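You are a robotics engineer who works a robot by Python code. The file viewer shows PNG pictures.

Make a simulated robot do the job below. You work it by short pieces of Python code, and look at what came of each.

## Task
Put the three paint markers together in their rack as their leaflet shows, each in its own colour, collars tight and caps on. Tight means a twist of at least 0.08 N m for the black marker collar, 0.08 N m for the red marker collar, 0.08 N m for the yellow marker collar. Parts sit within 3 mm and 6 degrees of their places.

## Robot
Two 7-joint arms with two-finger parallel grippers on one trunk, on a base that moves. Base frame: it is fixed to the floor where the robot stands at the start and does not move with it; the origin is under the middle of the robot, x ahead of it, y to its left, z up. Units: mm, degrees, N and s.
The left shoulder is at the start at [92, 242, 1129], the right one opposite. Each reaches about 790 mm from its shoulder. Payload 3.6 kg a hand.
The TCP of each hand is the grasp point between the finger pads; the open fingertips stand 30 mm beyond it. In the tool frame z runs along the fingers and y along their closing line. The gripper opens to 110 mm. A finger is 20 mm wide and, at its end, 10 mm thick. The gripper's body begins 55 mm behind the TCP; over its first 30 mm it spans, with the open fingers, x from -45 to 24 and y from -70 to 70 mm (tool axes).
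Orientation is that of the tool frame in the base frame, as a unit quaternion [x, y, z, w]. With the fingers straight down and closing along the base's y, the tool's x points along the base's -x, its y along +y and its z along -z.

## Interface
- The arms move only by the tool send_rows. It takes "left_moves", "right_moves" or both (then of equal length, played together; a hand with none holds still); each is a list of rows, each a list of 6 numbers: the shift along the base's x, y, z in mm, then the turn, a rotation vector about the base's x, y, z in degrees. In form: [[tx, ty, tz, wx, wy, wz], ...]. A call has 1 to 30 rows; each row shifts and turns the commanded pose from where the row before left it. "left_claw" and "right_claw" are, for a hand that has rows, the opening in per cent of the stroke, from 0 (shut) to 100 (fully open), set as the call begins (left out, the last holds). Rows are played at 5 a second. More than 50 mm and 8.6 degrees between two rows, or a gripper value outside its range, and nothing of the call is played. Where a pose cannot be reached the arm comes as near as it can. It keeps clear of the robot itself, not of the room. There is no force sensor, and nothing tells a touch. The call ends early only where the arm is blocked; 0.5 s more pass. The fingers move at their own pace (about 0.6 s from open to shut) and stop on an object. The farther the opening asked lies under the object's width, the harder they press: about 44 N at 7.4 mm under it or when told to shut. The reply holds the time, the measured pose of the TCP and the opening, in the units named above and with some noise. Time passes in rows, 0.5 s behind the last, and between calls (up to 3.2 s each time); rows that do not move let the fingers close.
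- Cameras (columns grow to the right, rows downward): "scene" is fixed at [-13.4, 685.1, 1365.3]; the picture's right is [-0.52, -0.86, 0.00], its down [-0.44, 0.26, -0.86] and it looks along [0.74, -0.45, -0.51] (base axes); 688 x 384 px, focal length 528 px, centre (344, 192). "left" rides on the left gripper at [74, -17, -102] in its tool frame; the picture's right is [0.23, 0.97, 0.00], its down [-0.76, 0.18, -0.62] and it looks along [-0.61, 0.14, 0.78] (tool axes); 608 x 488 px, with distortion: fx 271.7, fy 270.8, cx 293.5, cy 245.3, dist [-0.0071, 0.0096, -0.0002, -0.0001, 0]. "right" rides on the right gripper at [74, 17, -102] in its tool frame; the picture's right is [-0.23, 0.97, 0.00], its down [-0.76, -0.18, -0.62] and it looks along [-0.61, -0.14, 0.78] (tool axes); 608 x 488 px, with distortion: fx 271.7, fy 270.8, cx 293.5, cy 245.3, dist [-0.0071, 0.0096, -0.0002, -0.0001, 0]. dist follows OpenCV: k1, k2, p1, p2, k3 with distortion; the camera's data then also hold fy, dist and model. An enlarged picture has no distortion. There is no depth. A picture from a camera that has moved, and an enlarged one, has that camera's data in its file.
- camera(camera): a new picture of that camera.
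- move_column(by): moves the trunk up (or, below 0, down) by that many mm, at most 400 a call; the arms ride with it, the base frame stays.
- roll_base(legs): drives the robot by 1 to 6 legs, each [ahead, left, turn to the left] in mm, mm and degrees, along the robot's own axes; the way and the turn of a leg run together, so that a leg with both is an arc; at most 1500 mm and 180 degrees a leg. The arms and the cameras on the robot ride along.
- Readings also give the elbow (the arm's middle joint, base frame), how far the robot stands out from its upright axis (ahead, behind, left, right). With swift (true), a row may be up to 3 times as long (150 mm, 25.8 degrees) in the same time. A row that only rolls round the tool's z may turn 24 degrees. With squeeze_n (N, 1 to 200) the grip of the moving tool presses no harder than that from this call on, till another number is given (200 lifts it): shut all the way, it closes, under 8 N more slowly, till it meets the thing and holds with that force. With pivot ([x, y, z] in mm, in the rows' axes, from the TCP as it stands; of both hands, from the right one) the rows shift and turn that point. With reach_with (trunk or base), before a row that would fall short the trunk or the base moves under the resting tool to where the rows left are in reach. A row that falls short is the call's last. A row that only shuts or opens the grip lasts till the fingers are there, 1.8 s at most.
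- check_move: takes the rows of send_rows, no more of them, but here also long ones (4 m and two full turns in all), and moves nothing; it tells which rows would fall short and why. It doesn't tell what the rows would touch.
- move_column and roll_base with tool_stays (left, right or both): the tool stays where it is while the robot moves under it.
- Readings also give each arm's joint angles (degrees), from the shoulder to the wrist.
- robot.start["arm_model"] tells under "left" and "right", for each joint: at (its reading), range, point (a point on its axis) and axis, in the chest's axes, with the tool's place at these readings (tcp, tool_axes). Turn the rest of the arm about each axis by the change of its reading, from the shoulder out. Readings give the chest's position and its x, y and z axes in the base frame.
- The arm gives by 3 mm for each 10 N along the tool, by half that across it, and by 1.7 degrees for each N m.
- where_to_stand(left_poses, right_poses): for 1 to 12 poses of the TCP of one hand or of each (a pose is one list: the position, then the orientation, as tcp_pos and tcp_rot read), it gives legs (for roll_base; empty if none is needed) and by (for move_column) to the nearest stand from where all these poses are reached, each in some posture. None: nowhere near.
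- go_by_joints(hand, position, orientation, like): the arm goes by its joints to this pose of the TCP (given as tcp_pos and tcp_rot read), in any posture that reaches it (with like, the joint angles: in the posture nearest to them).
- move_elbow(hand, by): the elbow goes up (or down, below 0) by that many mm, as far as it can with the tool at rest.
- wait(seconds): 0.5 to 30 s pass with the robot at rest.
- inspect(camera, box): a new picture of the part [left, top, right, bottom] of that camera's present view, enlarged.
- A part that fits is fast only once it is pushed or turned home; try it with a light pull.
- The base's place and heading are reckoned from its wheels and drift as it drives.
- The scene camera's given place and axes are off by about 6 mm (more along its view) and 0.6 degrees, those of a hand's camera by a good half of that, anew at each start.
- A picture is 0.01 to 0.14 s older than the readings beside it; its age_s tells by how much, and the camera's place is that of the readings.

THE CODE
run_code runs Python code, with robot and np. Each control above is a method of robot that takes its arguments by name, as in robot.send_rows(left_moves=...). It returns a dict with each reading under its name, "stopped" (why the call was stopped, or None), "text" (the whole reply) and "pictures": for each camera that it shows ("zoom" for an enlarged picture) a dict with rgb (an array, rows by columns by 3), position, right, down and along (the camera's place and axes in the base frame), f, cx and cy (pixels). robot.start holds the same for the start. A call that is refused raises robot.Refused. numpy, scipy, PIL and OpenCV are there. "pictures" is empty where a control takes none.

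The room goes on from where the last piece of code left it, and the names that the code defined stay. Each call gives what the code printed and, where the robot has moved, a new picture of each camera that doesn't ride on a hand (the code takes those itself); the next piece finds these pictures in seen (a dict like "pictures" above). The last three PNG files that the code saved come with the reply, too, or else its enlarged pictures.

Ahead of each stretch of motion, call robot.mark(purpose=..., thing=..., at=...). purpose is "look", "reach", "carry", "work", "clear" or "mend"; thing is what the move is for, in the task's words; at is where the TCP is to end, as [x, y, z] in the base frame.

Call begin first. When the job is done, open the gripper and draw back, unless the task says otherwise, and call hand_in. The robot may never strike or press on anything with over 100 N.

Request:
begin()

```text
The code runs in /workdir/runs/start0.
time: 0.0
left_tcp_pos: [328.8, 360.1, 1114.4]
left_tcp_rot: [0.0, 1.0, 0.0, 0.0]
left_finger_gap: 110.0
left_joint angles: [26.5, 137.7, -2.9, 127.5, 163.1, -89.5, 49.5]
left_elbow: [58.3, 452.6, 1358.5]
right_tcp_pos: [407.1, 58.5, 1070.4]
right_tcp_rot: [0.0, 1.0, 0.0, -0.001]
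right_finger_gap: 110.1
right_joint angles: [127.9, 2.9, -93.9, 93.1, -96.7, 104.4, -124.3]
right_elbow: [374.7, -228.7, 1265.2]
trunk travel left (down, up): [-246.0, 517.0]
robot x, y, heading: [2.0, -1.3, 0.1]
stands out: [466.0, 313.0, 529.0, 301.0]
chest position: [72.6, -0.5, 1133.2]
chest axes: [[0.9796, 0.0, -0.2007], [0.0, 1.0, -0.0002], [0.2007, 0.0002, 0.9796]]
at 0 s; pictures: scene
```

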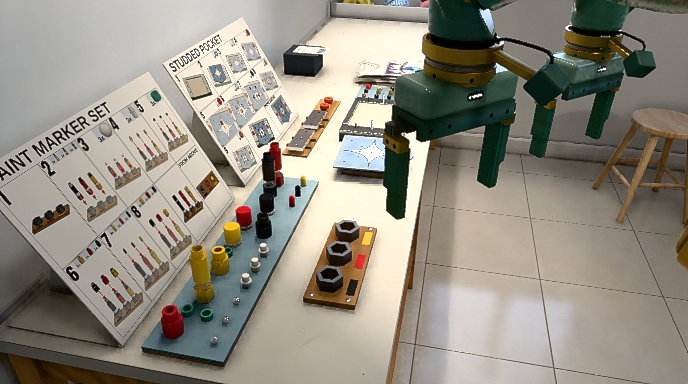

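```python
from PIL import Image
import cv2, json
print(robot.start.keys())
print(robot.start['arm_model'])
def save(p,name,scale=1):
    im=Image.fromarray(np.asarray(p['rgb']).astype(np.uint8))
    if scale!=1: im=im.resize((int(im.width*scale),int(im.height*scale)),Image.LANCZOS)
    im.save(name)
r=robot.inspect(camera='scene',box=[0,60,240,350])
print({k:(v if k!='rgb' else v.shape) for k,v in r['pictures']['zoom'].items()})
save(r['pictures']['zoom'],'a.png')
r=robot.inspect(camera='scene',box=[130,130,400,380])
save(r['pictures']['zoom'],'b.png')
r=robot.camera(camera='left'); L=r['pictures']['left']
r=robot.camera(camera='right'); R=r['pictures']['right']
print({k:(v if k!='rgb' else v.shape) for k,v in R.items()})
Image.fromarray(np.hstack([L['rgb'],R['rgb']])).save('c.png')
```

```text
dict_keys(['stopped', 'text', 'time', 'left_tcp_pos', 'left_tcp_rot', 'left_finger_gap', 'left_joint angles', 'left_elbow', 'right_tcp_pos', 'right_tcp_rot', 'right_finger_gap', 'right_joint angles', 'right_elbow', 'trunk travel left (down, up)', 'robot x, y, heading', 'stands out', 'chest position', 'chest axes', 'pictures', 'arm_model'])
{'left': {'at': [26.55, 137.72, -2.93, 127.52, 163.13, -89.48, 49.53], 'range': [[-66.0, 170.0], [-23.0, 147.0], [-147.0, 147.0], [2.0, 144.0], [-164.0, 164.0], [-164.0, 164.0], [-172.0, 172.0]], 'point': [[19.4, 173.5, 0.2], [19.4, 241.5, 0.2], [-11.6, 304.5, 62.2], [-57.4, 452.5, 218.8], [36.1, 433.7, 234.8], [216.7, 359.3, 220.5], [227.7, 359.3, 166.6]], 'axis': [[0.0, -1.0, -0.0002], [0.8943, 0.0, 0.4474], [0.331, -0.6726, -0.6618], [0.2549, 0.739, -0.6236], [-0.9222, 0.3797, 0.0731], [-0.7456, -0.5623, 0.3577], [-0.201, 0.0, 0.9796]], 'slides': [False, False, False, False, False, False, False], 'tcp': [254.9, 359.3, 34.4], 'tool_axes': [[-0.9796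, -0.0004, -0.2009], [-0.0004, 1.0, -0.0001], [0.201, 0.0, -0.9796]]}, 'right': {'at': [127.85, 2.88, -93.94, 93.13, -96.68, 104.41, -124.33], 'range': [[-66.0, 170.0], [-23.0, 147.0], [-147.0, 147.0], [2.0, 144.0], [-164.0, 164.0], [-164.0, 164.0], [-172.0, 172.0]], 'point': [[19.4, -173.9, 0.1], [19.4, -241.9, 0.1], [93.2, -246.6, 57.5], [267.7, -228.5, 190.8], [294.4, -136.5, 203.4], [301.9, 58.9, 192.3], [313.0, 58.9, 138.4]], 'axis': [[0.0, -1.0, -0.0002], [0.614, 0.0002, -0.7893], [0.7883, -0.0503, 0.6133], [-0.6099, 0.0684, 0.7895], [0.0385, 0.9976, -0.0567], [-0.6001, 0.4885, -0.6335], [0.2009, 0.0003, -0.9796]], 'slides': [False, False, False, False, False, False, False], 'tcp': [340.1, 59.0, 6.2], 'tool_axes': [[-0.9796, -0.0001, -0.2009], [-0.0001, 1.0, 0.0003], [0.2009, 0.0003, -0.9796]]}}
{'position': array([ -13.4,  685.1, 1365.3]), 'right': array([-0.5184, -0.8552,  0.    ]), 'down': array([-0.4352,  0.2638, -0.8608]), 'along': array([ 0.7361, -0.4462, -0.509 ]), 'f': 698.5, 'cx': 455.5, 'cy': 174.8, 'age_s': 0.103, 'rgb': (384, 688, 3)}
{'position': array([ 333.6,   77.6, 1170.7]), 'right': array([ 2.273e-01,  9.738e-01, -3.000e-04]), 'down': array([ 0.7622, -0.1778,  0.6224]), 'along': array([ 0.606 , -0.1417, -0.7828]), 'f': 271.7, 'cx': 293.5, 'cy': 245.3, 'fy': 270.8, 'dist': array([-0.0071,  0.0096, -0.0002, -0.0001,  0.    ]), 'model': 'radial', 'age_s': 0.034, 'rgb': (488, 608, 3)}
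at 0 s; pictures: a.png, b.png, c.png
```

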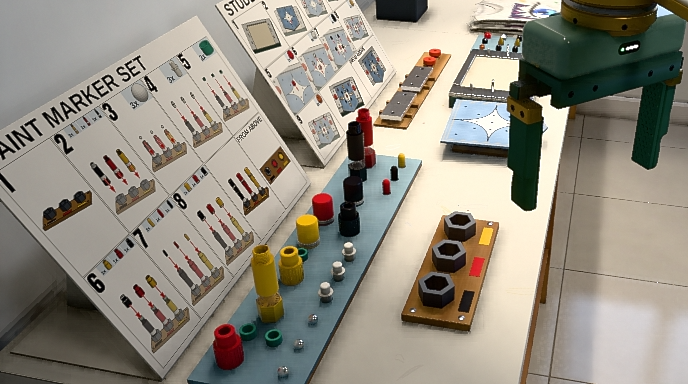

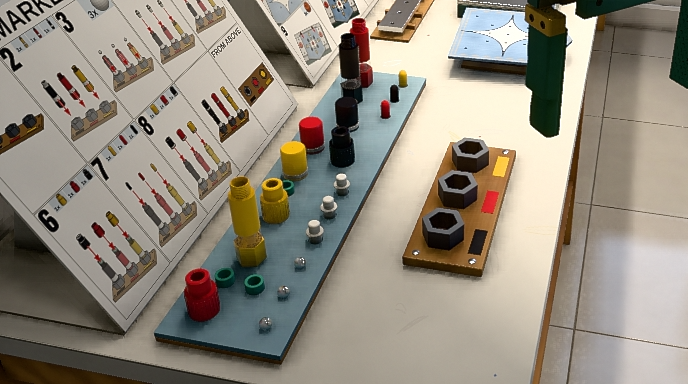

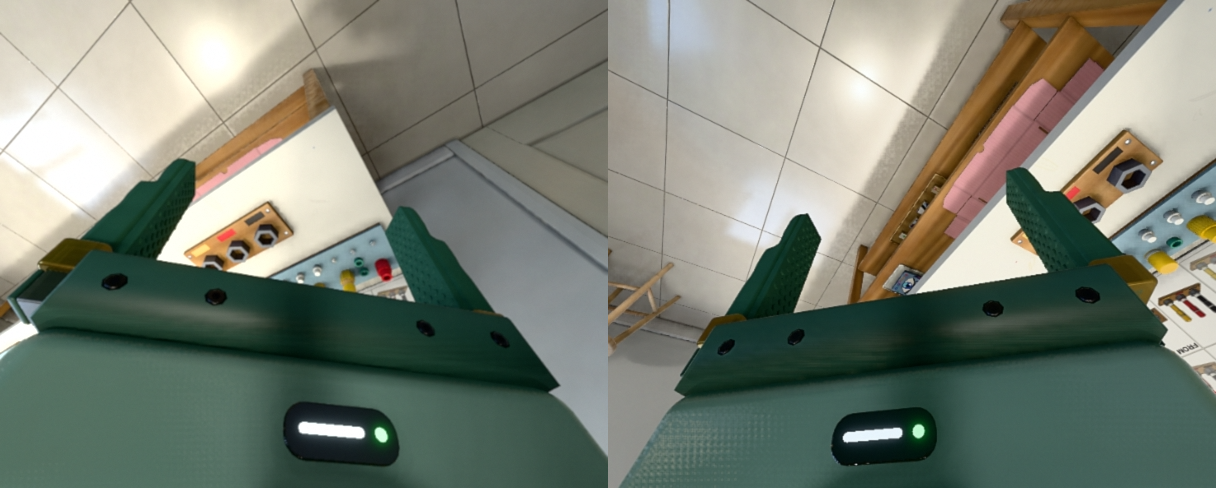

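```python
S0=robot.start['pictures']['scene']
def mosaic(cam,box,sc=6,W=688,H=384):
    # returns image at scale sc of box
    x0,y0,x1,y1=box
    out=np.zeros((int((y1-y0)*sc),int((x1-x0)*sc),3),np.float32); wt=np.zeros(out.shape[:2],np.float32)
    tw,th=W/sc,H/sc
    nx=int(np.ceil((x1-x0-tw)/(tw*0.85)))+1; ny=int(np.ceil((y1-y0-th)/(th*0.85)))+1
    for xa in (np.linspace(x0,x1-tw,nx) if nx>1 else [x0]):
        for ya in (np.linspace(y0,y1-th,ny) if ny>1 else [y0]):
            b=[int(round(xa)),int(round(ya)),int(round(xa+tw)),int(round(ya+th))]
            z=robot.inspect(camera=cam,box=b)['pictures']['zoom']
            s=z['f']/S0['f']
            # zoom px -> scene px
            M=np.array([[sc/s,0,(S0['cx']-z['cx']/s-x0)*sc],[0,sc/s,(S0['cy']-z['cy']/s-y0)*sc]])
            im=cv2.warpAffine(z['rgb'].astype(np.float32),M,(out.shape[1],out.shape[0]),flags=cv2.INTER_CUBIC)
            m=cv2.warpAffine(np.pad(np.ones((H-8,W-8),np.float32),4),M,(out.shape[1],out.shape[0]))
            out+=im*m[...,None]; wt+=m
    return np.clip(out/np.maximum(wt,1e-6)[...,None],0,255).astype(np.uint8)
z=robot.inspect(camera='scene',box=[100,100,215,164])['pictures']['zoom']
print({k:(v if k!='rgb' else v.shape) for k,v in z.items()})
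print({k:(v if k!='rgb' else v.shape) for k,v in S0.items()})
M1=mosaic('scene',[0,60,240,350])
Image.fromarray(M1).save('a.png')
```

```text
{'position': array([ -13.4,  685.1, 1365.3]), 'right': array([-0.5184, -0.8552,  0.    ]), 'down': array([-0.4352,  0.2638, -0.8608]), 'along': array([ 0.7361, -0.4462, -0.509 ]), 'f': 3155.9, 'cx': 1459.8, 'cy': 551.0, 'age_s': 0.103, 'rgb': (384, 688, 3)}
{'position': array([ -13.4,  685.1, 1365.3]), 'right': array([-0.5184, -0.8552,  0.    ]), 'down': array([-0.4352,  0.2638, -0.8608]), 'along': array([ 0.7361, -0.4462, -0.509 ]), 'f': 527.5, 'cx': 344.0, 'cy': 192.0, 'age_s': 0.103, 'rgb': (384, 688, 3)}
at 0 s; pictures: a.png
```

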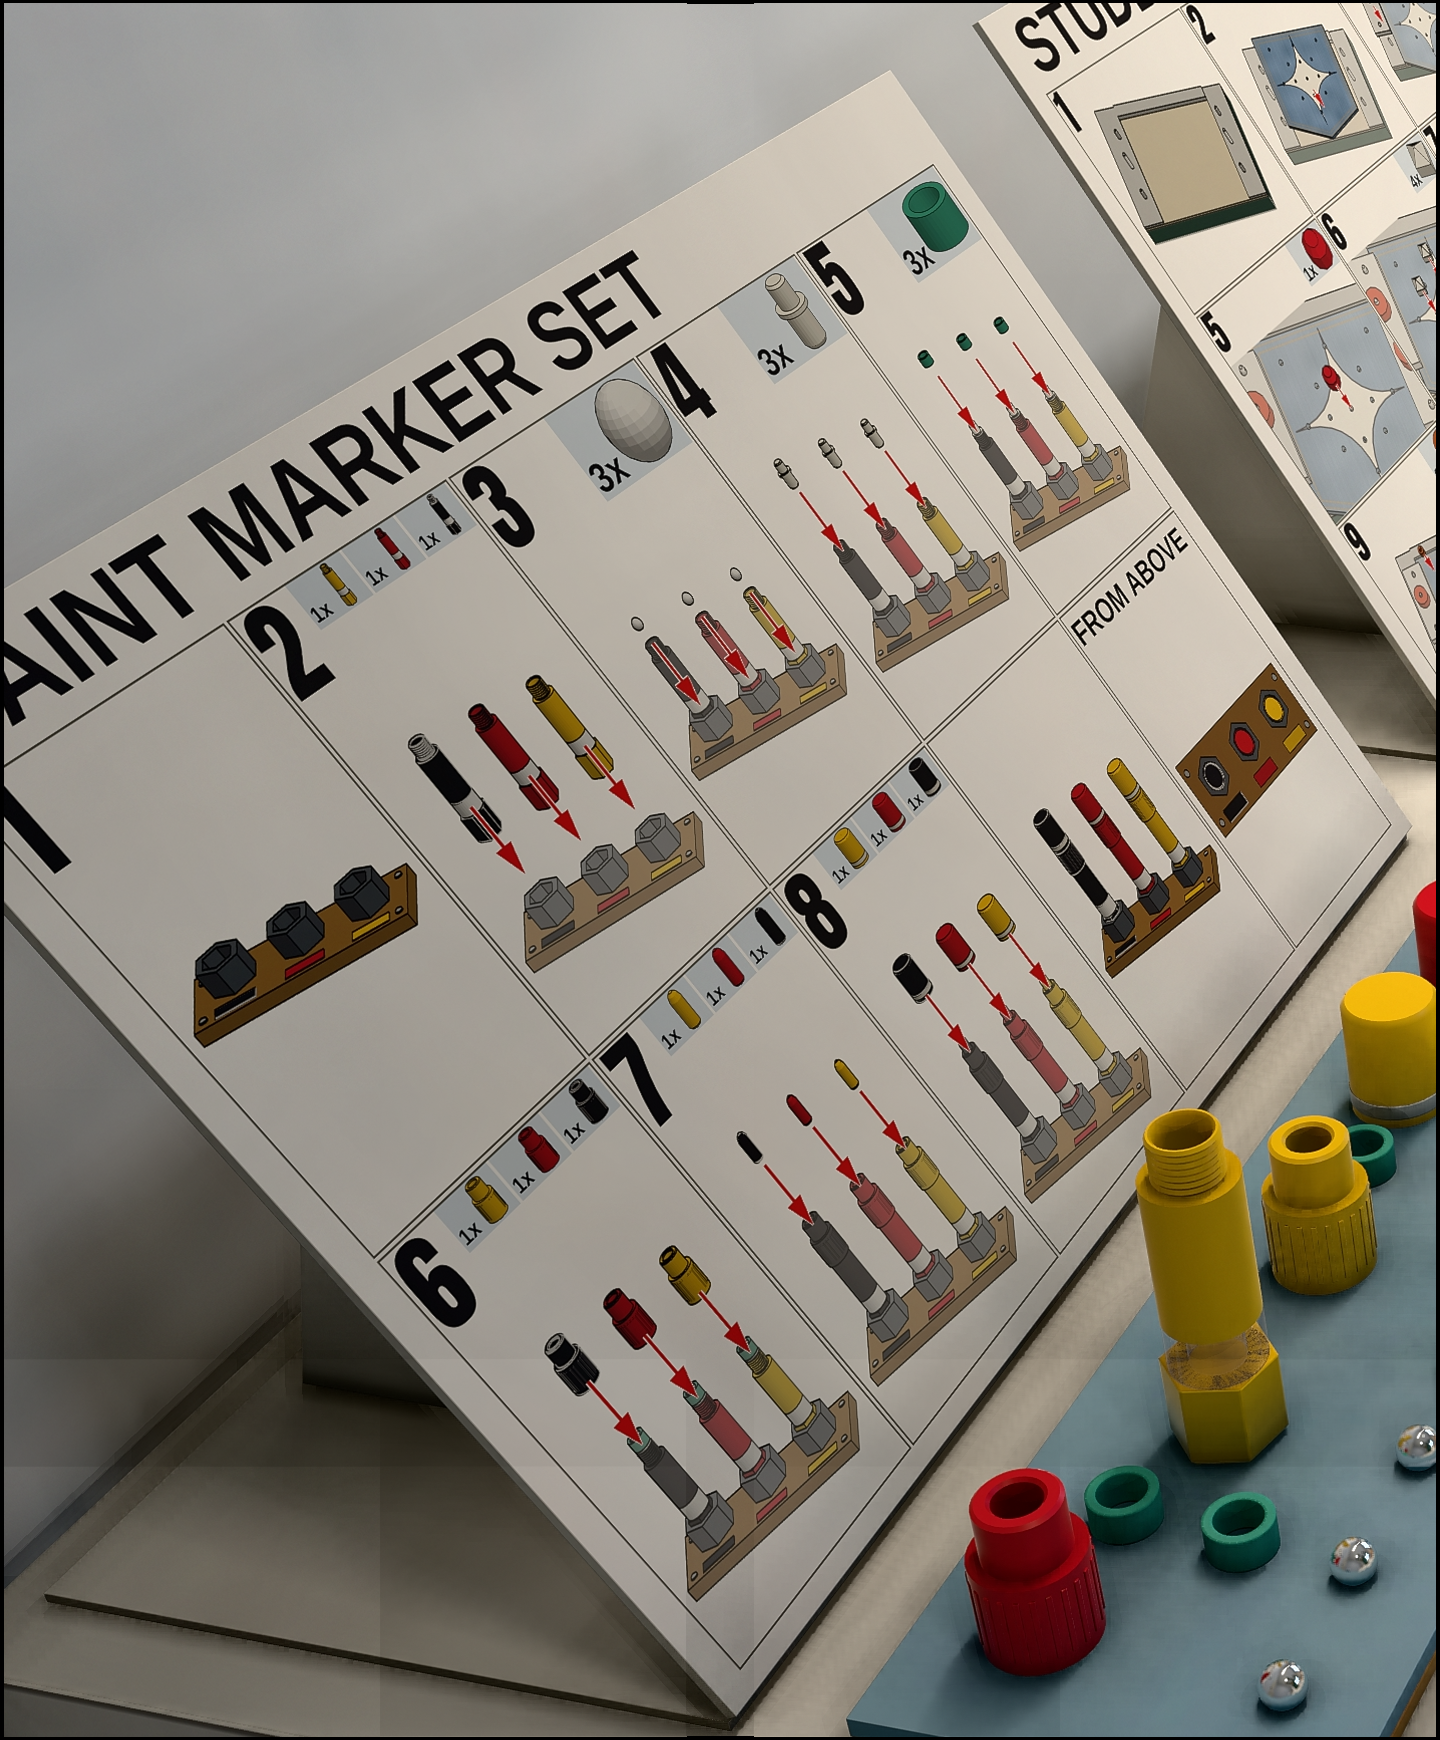

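```python
M2=mosaic('scene',[135,135,390,375])
Image.fromarray(M2).save('b.png')
# rectify the leaflet
src=np.float32([[228,622],[934,165],[1394,826],[912,1444]])
dst=np.float32([[400,0],[2000,0],[2000,1400],[400,1400]])
Hh=cv2.getPerspectiveTransform(src,dst)
Image.fromarray(cv2.warpPerspective(M1,Hh,(2000,1400),flags=cv2.INTER_CUBIC)).save('a.png')
```

```text
at 0 s; pictures: b.png, a.png
```

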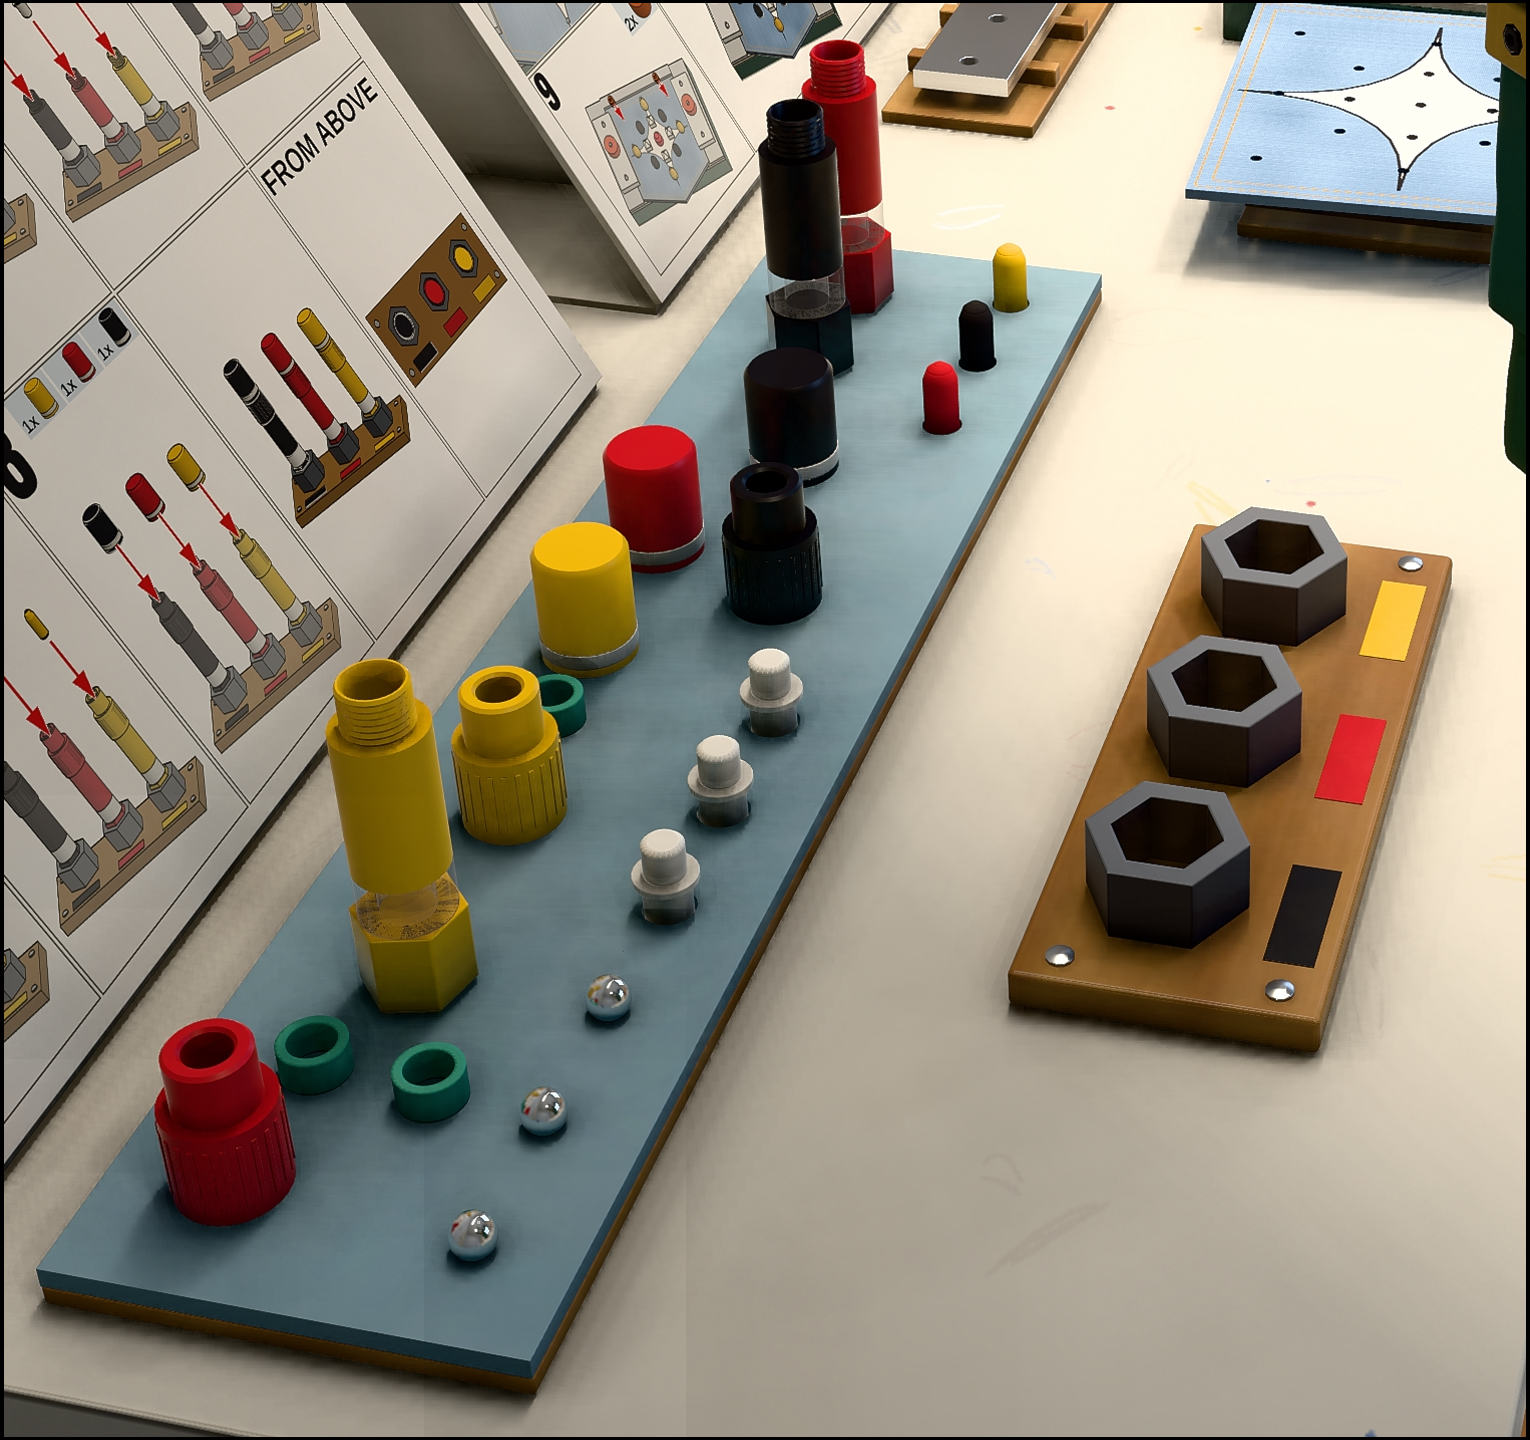

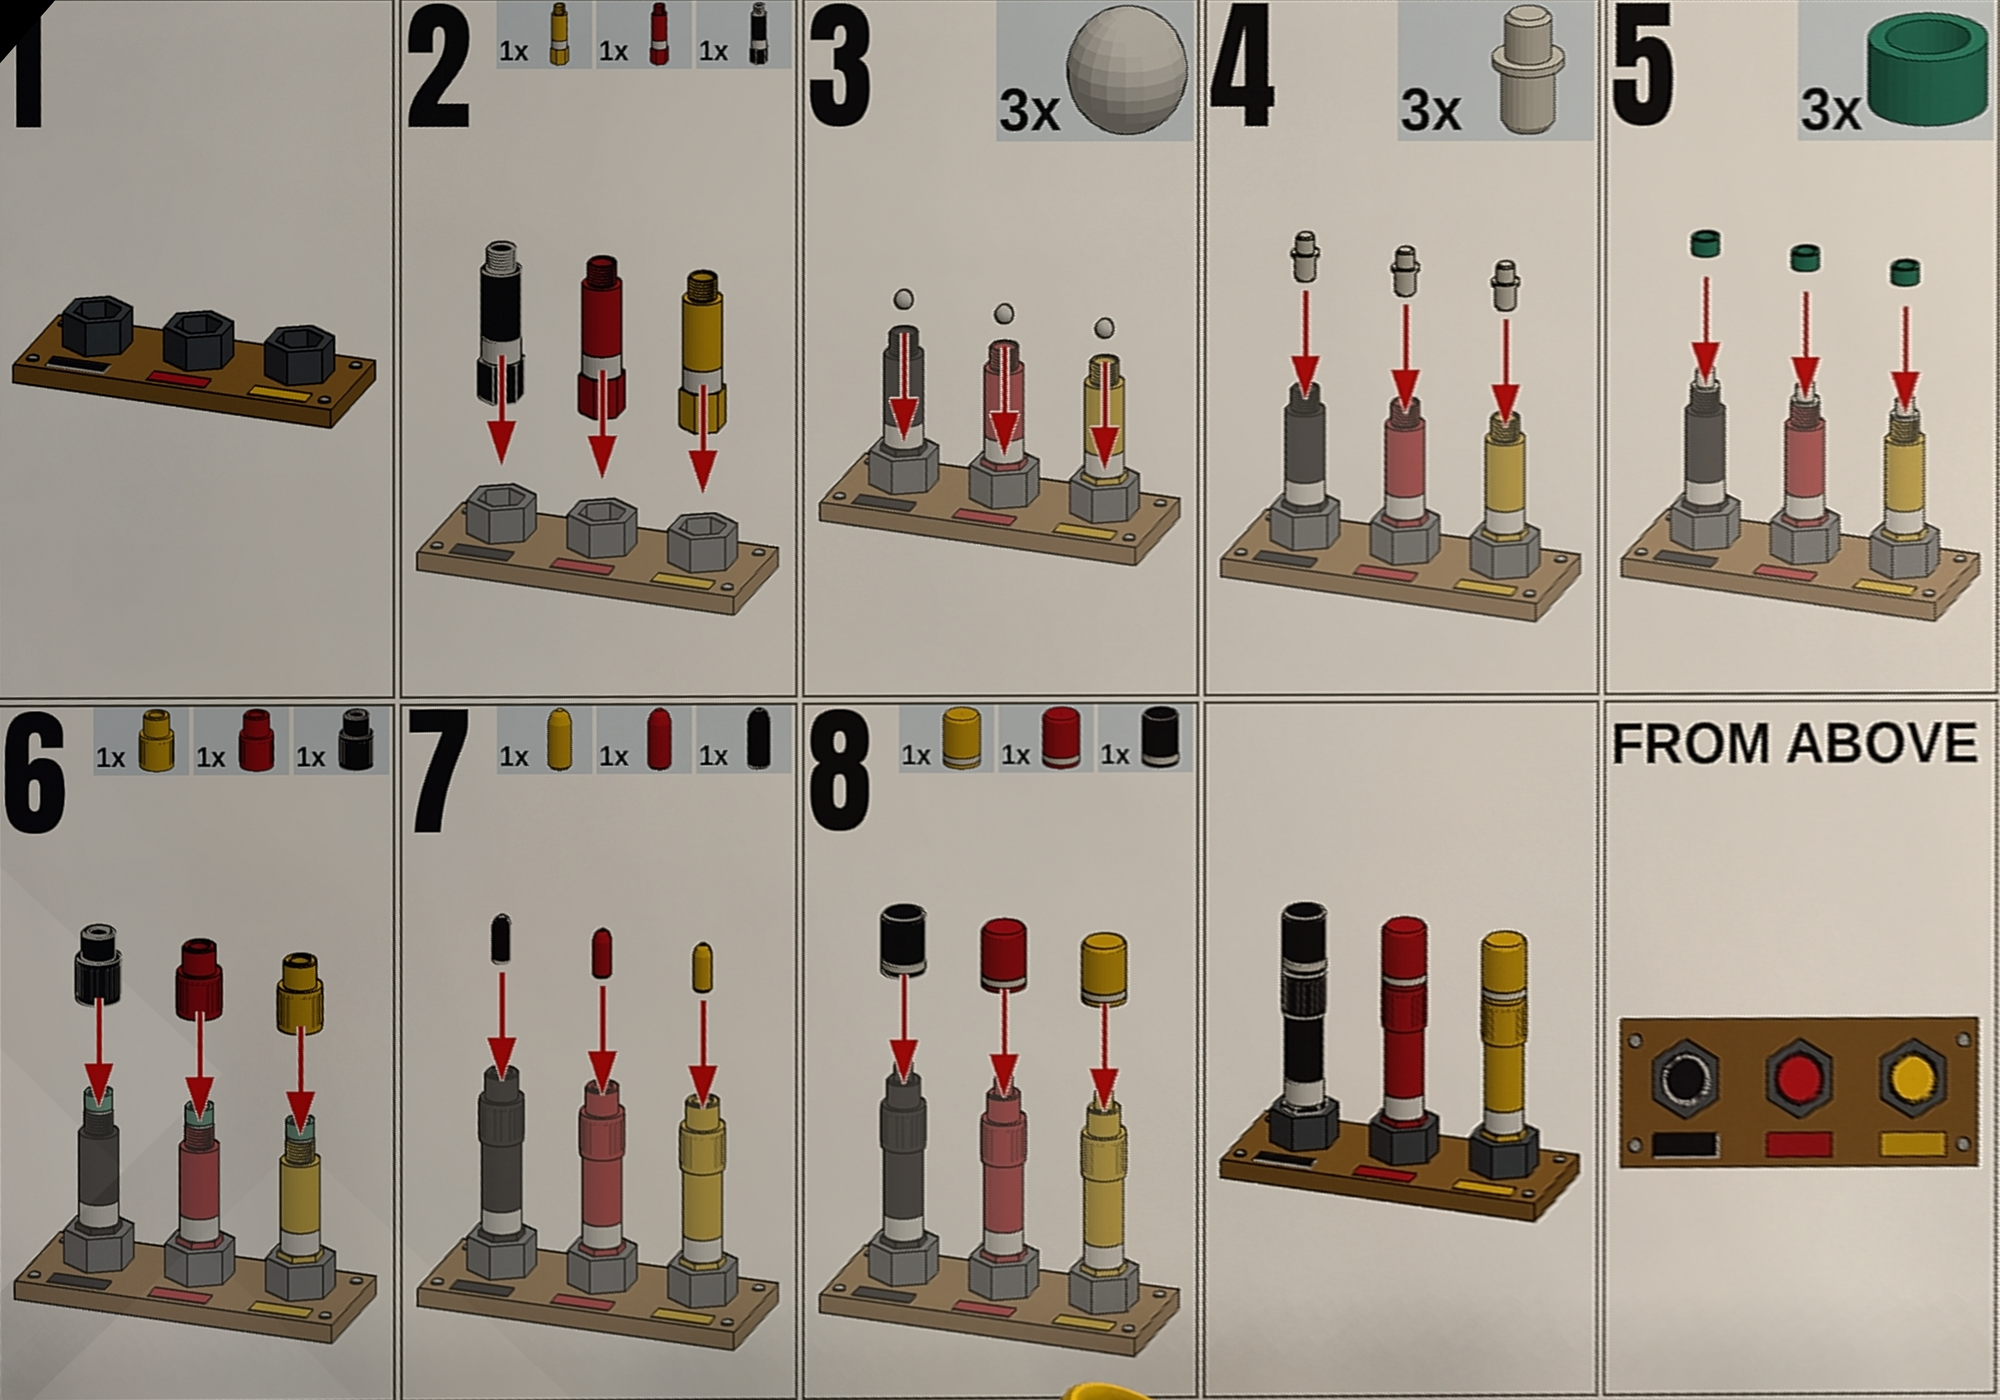

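```python
def meta(p): return {k:(np.round(v,4) if k not in('rgb','model') else None) for k,v in p.items()}
zl=robot.inspect(camera='left',box=[180,170,420,330])['pictures']['zoom']
zr=robot.inspect(camera='right',box=[390,110,608,330])['pictures']['zoom']
print(meta(zl),zl['rgb'].shape);print(meta(zr),zr['rgb'].shape)
save(zl,'a.png',2);save(zr,'b.png',2)
```

```text
{'position': array([ 256.2,  342.8, 1216.1]), 'right': array([-2.282e-01,  9.737e-01, -3.000e-04]), 'down': array([0.7615, 0.1787, 0.623 ]), 'along': array([ 0.6067,  0.1419, -0.7822]), 'f': np.float64(687.4), 'cx': np.float64(287.3), 'cy': np.float64(231.1), 'age_s': np.float64(0.047), 'rgb': None} (486, 608, 3)
{'position': array([ 333.6,   77.6, 1170.7]), 'right': array([ 2.273e-01,  9.738e-01, -3.000e-04]), 'down': array([ 0.7622, -0.1778,  0.6224]), 'along': array([ 0.606 , -0.1417, -0.7828]), 'f': np.float64(598.1), 'cx': np.float64(-82.6), 'cy': np.float64(298.9), 'age_s': np.float64(0.034), 'rgb': None} (486, 608, 3)
at 0 s; pictures: a.png, b.png
```

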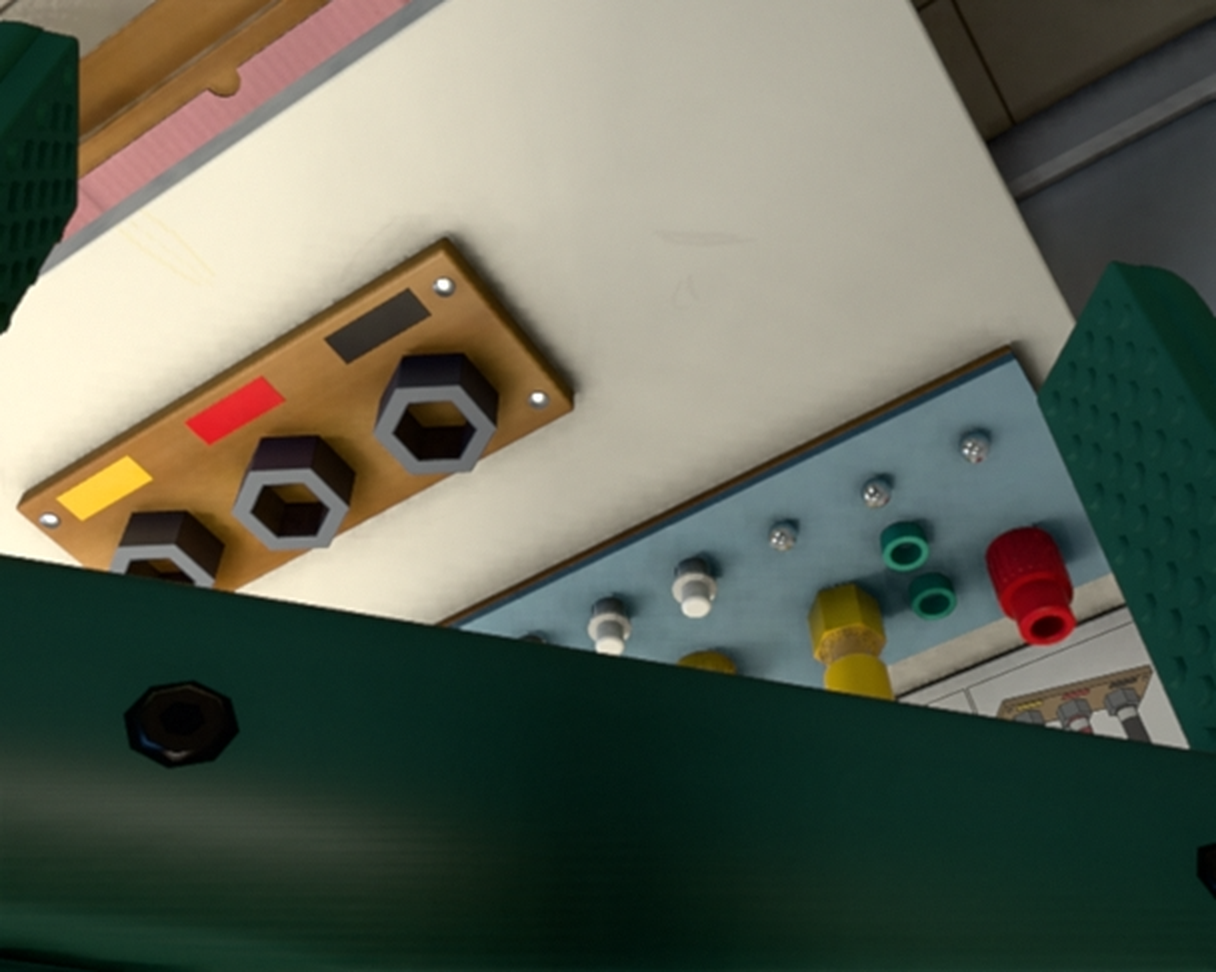

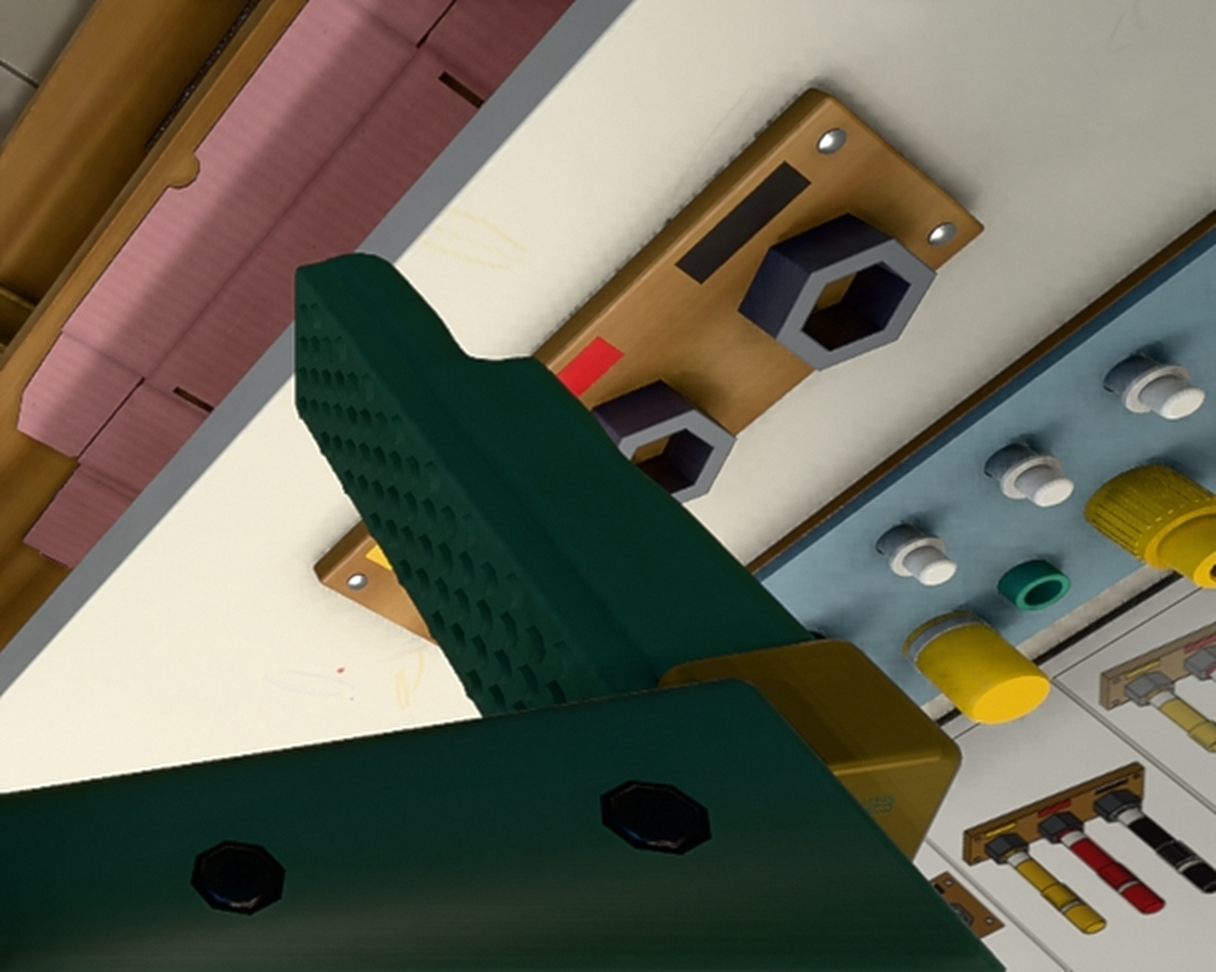

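```python
from scipy.spatial.transform import Rotation as Rot
from scipy.optimize import least_squares
np.set_printoptions(precision=2,suppress=True,linewidth=150)
def ray(p,u,v):
    x=(u-p['cx'])/p['f']; y=(v-p['cy'])/p.get('fy',p['f'])
    d=np.array(p['along'])+x*np.array(p['right'])+y*np.array(p['down'])
    return np.array(p['position'],float),d/np.linalg.norm(d)
def proj(p,X):
    d=np.asarray(X,float)-p['position']
    z=d@p['along']
    return np.stack([p['cx']+p['f']*(d@p['right'])/z,p['cy']+p.get('fy',p['f'])*(d@p['down'])/z],-1)
def tri(rays):
    A=np.zeros((3,3));b=np.zeros(3)
    for o,d in rays:
        P=np.eye(3)-np.outer(d,d);A+=P;b+=P@o
    X=np.linalg.solve(A,b)
    return X,[float(np.round(np.linalg.norm(np.cross(X-o,d)),2)) for o,d in rays]
def onz(r,z):
    o,d=r;return o+d*(z-o[2])/d[2]
def scaled(p,s):
    q=dict(p);q['f']=p['f']*s;q['cx']=p['cx']*s;q['cy']=p['cy']*s;return q
SM=dict(S0);SM['f']=S0['f']*6;SM['cx']=(344-135)*6;SM['cy']=(192-135)*6
ZL=scaled(zl,2);ZR=scaled(zr,2)
pts={'screwA':[(1280,990),(443,286),(832,141)],'screwB':[(1060,956),(539,399),(942,233)],'screwC':[(1410,564),(49,521),(357,581)],
'valve1':[(663,843),(696,606),(1184,402)],'valve2':[(719,747),(610,645),(1054,490)],'valve3':[(769,660),None,(938,570)],
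'ycap':[(580,546),None,(1011,699)],'sockK':[(1168,831),(436,427),(856,306)],'ball1':[(473,1234),(975,448),None],'ball2':[(543,1110),(876,493),None],'ball3':[(608,997),(783,536),None],'redcollar':[(206,1049),(1049,625),None],
'ring1':[(429,1066),(905,551),None],'ring2':[(312,1040),(934,602),None],'ring3':[(558,690),None,(1042,592)],'traycorner':[(532,1361),(1017,361),None]}
for k,v in pts.items():
    rs=[ray(c,*q) for c,q in zip([SM,ZL,ZR],v) if q]
    print(k,tri(rs), tri(rs[1:]) if len(rs)==3 else '')
```

```text
screwA (array([520.46, 353.26, 792.18]), [2.86, 3.51, 1.72]) (array([522.99, 355.88, 785.02]), [1.1, 1.1])
screwB (array([561.28, 396.97, 792.3 ]), [3.43, 3.75, 2.17]) (array([564.97, 400.77, 783.86]), [0.71, 0.71])
screwC (array([665.99, 215.51, 792.87]), [2.9, 2.86, 1.43]) (array([669.89, 216.14, 786.64]), [0.49, 0.49])
valve1 (array([632.43, 478.45, 814.58]), [4.16, 3.71, 2.81]) (array([637.56, 483.93, 805.8 ]), [0.12, 0.12])
valve2 (array([662.42, 449.6 , 814.78]), [4.6, 3.85, 3.08]) (array([668.18, 454.73, 805.64]), [0.05, 0.05])
valve3 (array([693.85, 419.35, 815.37]), [3.4, 3.4]) 
ycap (array([753.9 , 452.54, 831.82]), [3.53, 3.53]) 
sockK (array([567.87, 359.75, 814.01]), [3.75, 4.44, 2.09]) (array([571.88, 363.15, 805.47]), [1.38, 1.38])
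ball1 (array([536.07, 564.91, 805.22]), [2.22, 2.22]) 
ball2 (array([566.07, 536.51, 805.09]), [2.48, 2.48]) 
ball3 (array([595.45, 508.15, 805.54]), [2.54, 2.54]) 
redcollar (array([585.02, 607.34, 843.65]), [3.02, 3.02]) 
ring1 (array([588.87, 556.67, 810.22]), [3.16, 3.16]) 
ring2 (array([612.66, 578.8 , 810.43]), [3.19, 3.19]) 
ring3 (array([725.89, 472.93, 804.67]), [3.5, 3.5]) 
traycorner (array([497.2 , 565.47, 800.96]), [1.66, 1.66])
at 0 s; pictures: none, as the robot has not moved
```

```python
def perturb(p,d):
    q=dict(p);R=Rot.from_rotvec(np.radians(d[3:6])).as_matrix()
    q['position']=np.array(p['position'])+d[:3]
    for k in('right','down','along'): q[k]=R@np.array(p[k])
    return q
names=list(pts)
X0=np.array([tri([ray(c,*q) for c,q in zip([SM,ZL,ZR],pts[k]) if q])[0] for k in names])
def res(x):
    cams=[perturb(c,x[6*i:6*i+6]) for i,c in enumerate([SM,ZL,ZR])]
    X=x[18:].reshape(-1,3);r=[]
    for k,P in zip(names,X):
        for c,q in zip(cams,pts[k]):
            if q: r+=list((proj(c,P)-q)/1.5)
    r+=list(x[:3]/4)+list(x[3:6]/.4)
    for i in(1,2): r+=list(x[6*i:6*i+3]/2.3)+list(x[6*i+3:6*i+6]/.25)
    I=lambda k:X[names.index(k)][2]
    for a,b in[('screwA','screwB'),('screwA','screwC'),('valve1','valve2'),('valve1','valve3'),('ball1','ball2'),('ball1','ball3'),('ring1','ring2'),('ring1','ring3')]: r.append((I(a)-I(b))/.2)
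    return np.array(r)
s=least_squares(res,np.r_[np.zeros(18),X0.ravel()])
print(s.cost,s.x[:18].reshape(3,6))
PX=dict(zip(names,s.x[18:].reshape(-1,3)))
for k in names: print(k,PX[k])
SMc=perturb(SM,s.x[:6])
zt=PX['traycorner'][2]
def S(u,v,z): return onz(ray(SMc,u,v),z)
tc=[S(532,1361,zt),S(38,1269,zt),S(1101,275,zt)]
print(tc,np.linalg.norm(tc[1]-tc[0]),np.linalg.norm(tc[2]-tc[0]))
d=PX['screwC']-PX['screwA'];print(np.degrees(np.arctan2(d[1],d[0])),np.linalg.norm(d))
d=tc[2]-tc[0];print(np.degrees(np.arctan2(d[1],d[0])))
def hgt(base,u,v):
    o,dd=ray(SMc,u,v);t=((base[:2]-o[:2])@dd[:2])/(dd[:2]@dd[:2]);return (o+t*dd)[2]
def wid(P,px): return px*((P-SMc['position'])@SMc['along'])/SMc['f']
print('table z',hgt(tc[0],536,1394))
for nm,b,t,w in[('ybarrel',(418,974),(372,680),105),('rcollar',(230,1178),(206,1049),135),('ycap',(590,648),(580,546),98),('kbarrel',(812,357),(795,113),78),('rbarrel',(853,293),(838,52),75),('rnib',(942,424),(940,362),36),('ynib',(1011,304),(1009,243),34),('valve1',(669,906),(663,843),69),('ring1',(432,1094),(429,1066),76)]:
    B=S(*b,zt);print(nm,B,hgt(B,*t)-zt,wid(B,w))
print('ball',wid(PX['ball1'],49))
for uv in[(1527,1380),(5,1388)]: print(S(*uv,zt-10))
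for uv in[(388,383),(432,140),(0,341)]: print(onz(ray(perturb(S0,s.x[:6]),*uv),zt-10))
```

```text
12.314904729498116 [[ 1.92  3.9  -2.64 -0.27  0.4   0.17]
 [ 1.65 -1.03 -0.24 -0.03 -0.06  0.12]
 [-2.29 -0.26  1.11  0.17 -0.11  0.05]]
screwA [520.91 355.35 789.96]
screwB [561.8  399.22 789.99]
screwC [667.95 217.15 789.92]
valve1 [632.8  481.03 812.47]
valve2 [663.21 452.12 812.48]
valve3 [693.73 423.54 812.45]
ycap [753.76 456.9  828.8 ]
sockK [568.72 361.87 811.81]
ball1 [541.02 567.5  795.89]
ball2 [571.51 538.87 795.88]
ball3 [601.76 510.19 795.88]
redcollar [590.1  610.62 835.39]
ring1 [594.31 559.39 801.58]
ring2 [618.33 581.77 801.57]
ring3 [725.46 477.27 801.61]
traycorner [501.24 567.92 791.93]
[array([500.78, 567.88, 791.93]), array([586.19, 658.09, 791.93]), array([875.75, 214.99, 791.93])] 124.2331948338614 514.9143138993709
-43.227320156121024 201.78944241701063
-43.26193381729886
table z 781.0846316935732
ybarrel [639.52 548.75 791.93] 95.95675099817845 27.621634617462313
rcollar [592.16 611.31 791.93] 41.804542325277566 32.839871175939145
ycap [753.24 457.85 791.93] 37.20487749446818 29.620783259662772
kbarrel [875.73 329.75 791.93] 94.93312971040154 27.20036231525321
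rbarrel [909.32 298.55 791.93] 95.99673916112226 27.068497863589567
rnib [813.51 310.05 791.93] 24.398533070253393 12.134624394325355
ynib [873.54 252.99 791.93] 25.02681723917408 12.207343038610997
valve1 [631.23 481.8  791.93] 21.85770876361073 18.67030368036111
ring1 [594.89 559.88 791.93] 9.352144537165259 19.086991352543265
ball 11.609926328846555
[387.24 370.09 781.93]
[563.84 672.39 781.93]
[363.41 389.42 781.93]
[ 931.   -148.98  781.93]
[711.39 830.71 781.93]
at 0 s; pictures: none, as the robot has not moved
```

```python
M3=mosaic('scene',[370,60,530,230])
Image.fromarray(M3).save('a.png')
AM=robot.start['arm_model']['left']
def fk(q,AM=AM):
    R=np.eye(3);p=np.zeros(3);P=[];A=[]
    for i in range(7):
        a=np.array(AM['axis'][i]);a=a/np.linalg.norm(a);c=np.array(AM['point'][i])
        P.append(R@c+p);A.append(R@a)
        Ri=Rot.from_rotvec(a*np.radians(q[i]-AM['at'][i])).as_matrix()
        p=p+R@(c-Ri@c);R=R@Ri
    return R@np.array(AM['tcp'])+p,R@np.array(AM['tool_axes']).T,np.array(P),np.array(A)
C0=np.array(robot.start['chest position']);CA=np.array(robot.start['chest axes']).T
p,R,P,A=fk(AM['at']);print(CA@p+C0,CA@R,(CA@P.T).T+C0)
TH=np.radians(46.75);nv=np.array([np.cos(TH),np.sin(TH),0]);tv=np.array([-np.sin(TH),np.cos(TH),0]);ez=np.array([0,0,1.])
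def T(P): return np.array([P@nv,P@tv,P[2]])
def W(n,t,z): return n*nv+t*tv+z*ez
lay={}
for nm,uv,z in[('ybarrel',(372,680),zt+96),('kbarrel',(795,113),zt+96),('rbarrel',(838,52),zt+96),('rcollar',(206,1049),zt+42.5),('ycollar',(499,688),zt+42.5),('kcollar',(766,483),zt+42.5),('ycap',(580,546),zt+37),('rcap',(650,448),zt+37),('kcap',(789,368),zt+37),('rnib',(940,364),zt+24),('knib',(976,302),zt+24),('ynib',(1009,245),zt+24),('sockK',(1168,831),811.8),('sockR',(1225,679),811.8),('sockY',(1274,547),811.8)]:
    lay[nm]=S(*uv,z)
for k in names:
    if k[:4] in('ball','ring','valv','scre'): lay[k]=PX[k]
for k,v in lay.items(): print(k,v,T(v))
for uv in[(600,386),(102,1045),(660,312)]: print(T(S(*uv,zt-10)))
def Rdown(yaw): # yaw: heading in which the camera looks
    return Rot.from_euler('z',yaw,degrees=True)*Rot.from_quat([0,1,0,0])
poses=[list(lay[k]+[0,0,dz])+list(Rdown(46.75).as_quat()) for k,dz in[('rcollar',0),('rbarrel',0),('rbarrel',100),('ynib',0),('ball1',30),('sockK',150),('sockY',150),('sockK',70)]]
print(robot.where_to_stand(left_poses=[[float(x) for x in p] for p in poses])['text'])
```

```text
[ 329.2   358.81 1115.67] [[-1. -0.  0.]
 [-0.  1. -0.]
 [-0. -0. -1.]] [[  91.64  173.   1129.47]
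 [  91.64  241.   1129.45]
 [  73.72  304.01 1196.4 ]
 [  60.28  452.04 1358.97]
 [ 155.09  433.25 1355.88]
 [ 329.13  358.84 1305.64]
 [ 329.09  358.83 1250.63]]
ybarrel [639.28 547.94 887.93] [837.13 -90.2  887.93]
kbarrel [873.59 330.19 887.93] [ 839.07 -410.06  887.93]
rbarrel [909.19 298.26 887.93] [ 840.2  -457.87  887.93]
rcollar [591.25 610.52 834.43] [849.8  -12.33 834.43]
ycollar [691.43 503.21 834.43] [ 840.28 -158.83  834.43]
kcollar [748.9  398.98 834.43] [ 803.74 -272.11  834.43]
ycap [753.31 457.05 828.93] [ 849.06 -235.53  828.93]
rcap [793.31 419.07 828.93] [ 848.8  -290.68  828.93]
kcap [815.63 362.32 828.93] [ 822.76 -345.83  828.93]
rnib [812.79 310.   815.93] [ 782.71 -379.61  815.93]
knib [843.61 281.09 815.93] [ 782.77 -421.87  815.93]
ynib [873.86 252.77 815.93] [ 782.86 -463.3   815.93]
sockK [569.06 361.72 811.8 ] [ 653.38 -166.64  811.8 ]
sockR [619.77 313.86 811.8 ] [ 653.26 -236.37  811.8 ]
sockY [669.88 266.77 811.8 ] [ 653.3  -305.13  811.8 ]
screwA [520.91 355.35 789.96] [ 615.75 -135.94  789.96]
screwB [561.8  399.22 789.99] [ 675.71 -135.66  789.99]
screwC [667.95 217.15 789.92] [ 615.83 -337.73  789.92]
valve1 [632.8  481.03 812.47] [ 783.95 -131.32  812.47]
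valve2 [663.21 452.12 812.48] [ 783.73 -173.28  812.48]
valve3 [693.73 423.54 812.45] [ 783.82 -215.09  812.45]
ball1 [541.02 567.5  795.89] [784.05  -5.22 795.89]
ball2 [571.51 538.87 795.88] [784.08 -47.05 795.88]
ball3 [601.76 510.19 795.88] [783.93 -88.73 795.88]
ring1 [594.31 559.39 801.58] [814.65 -49.6  801.58]
ring2 [618.33 581.77 801.57] [847.41 -51.75 801.57]
ring3 [725.46 477.27 801.61] [ 844.7  -201.39  801.61]
[ 911.86 -392.38  781.93]
[912.18 -56.76 781.93]
[ 910.37 -445.33  781.93]
legs: [[375.0, -75.0, 0.0]]
by: -200.0
at 0 s; pictures: scene, a.png
```

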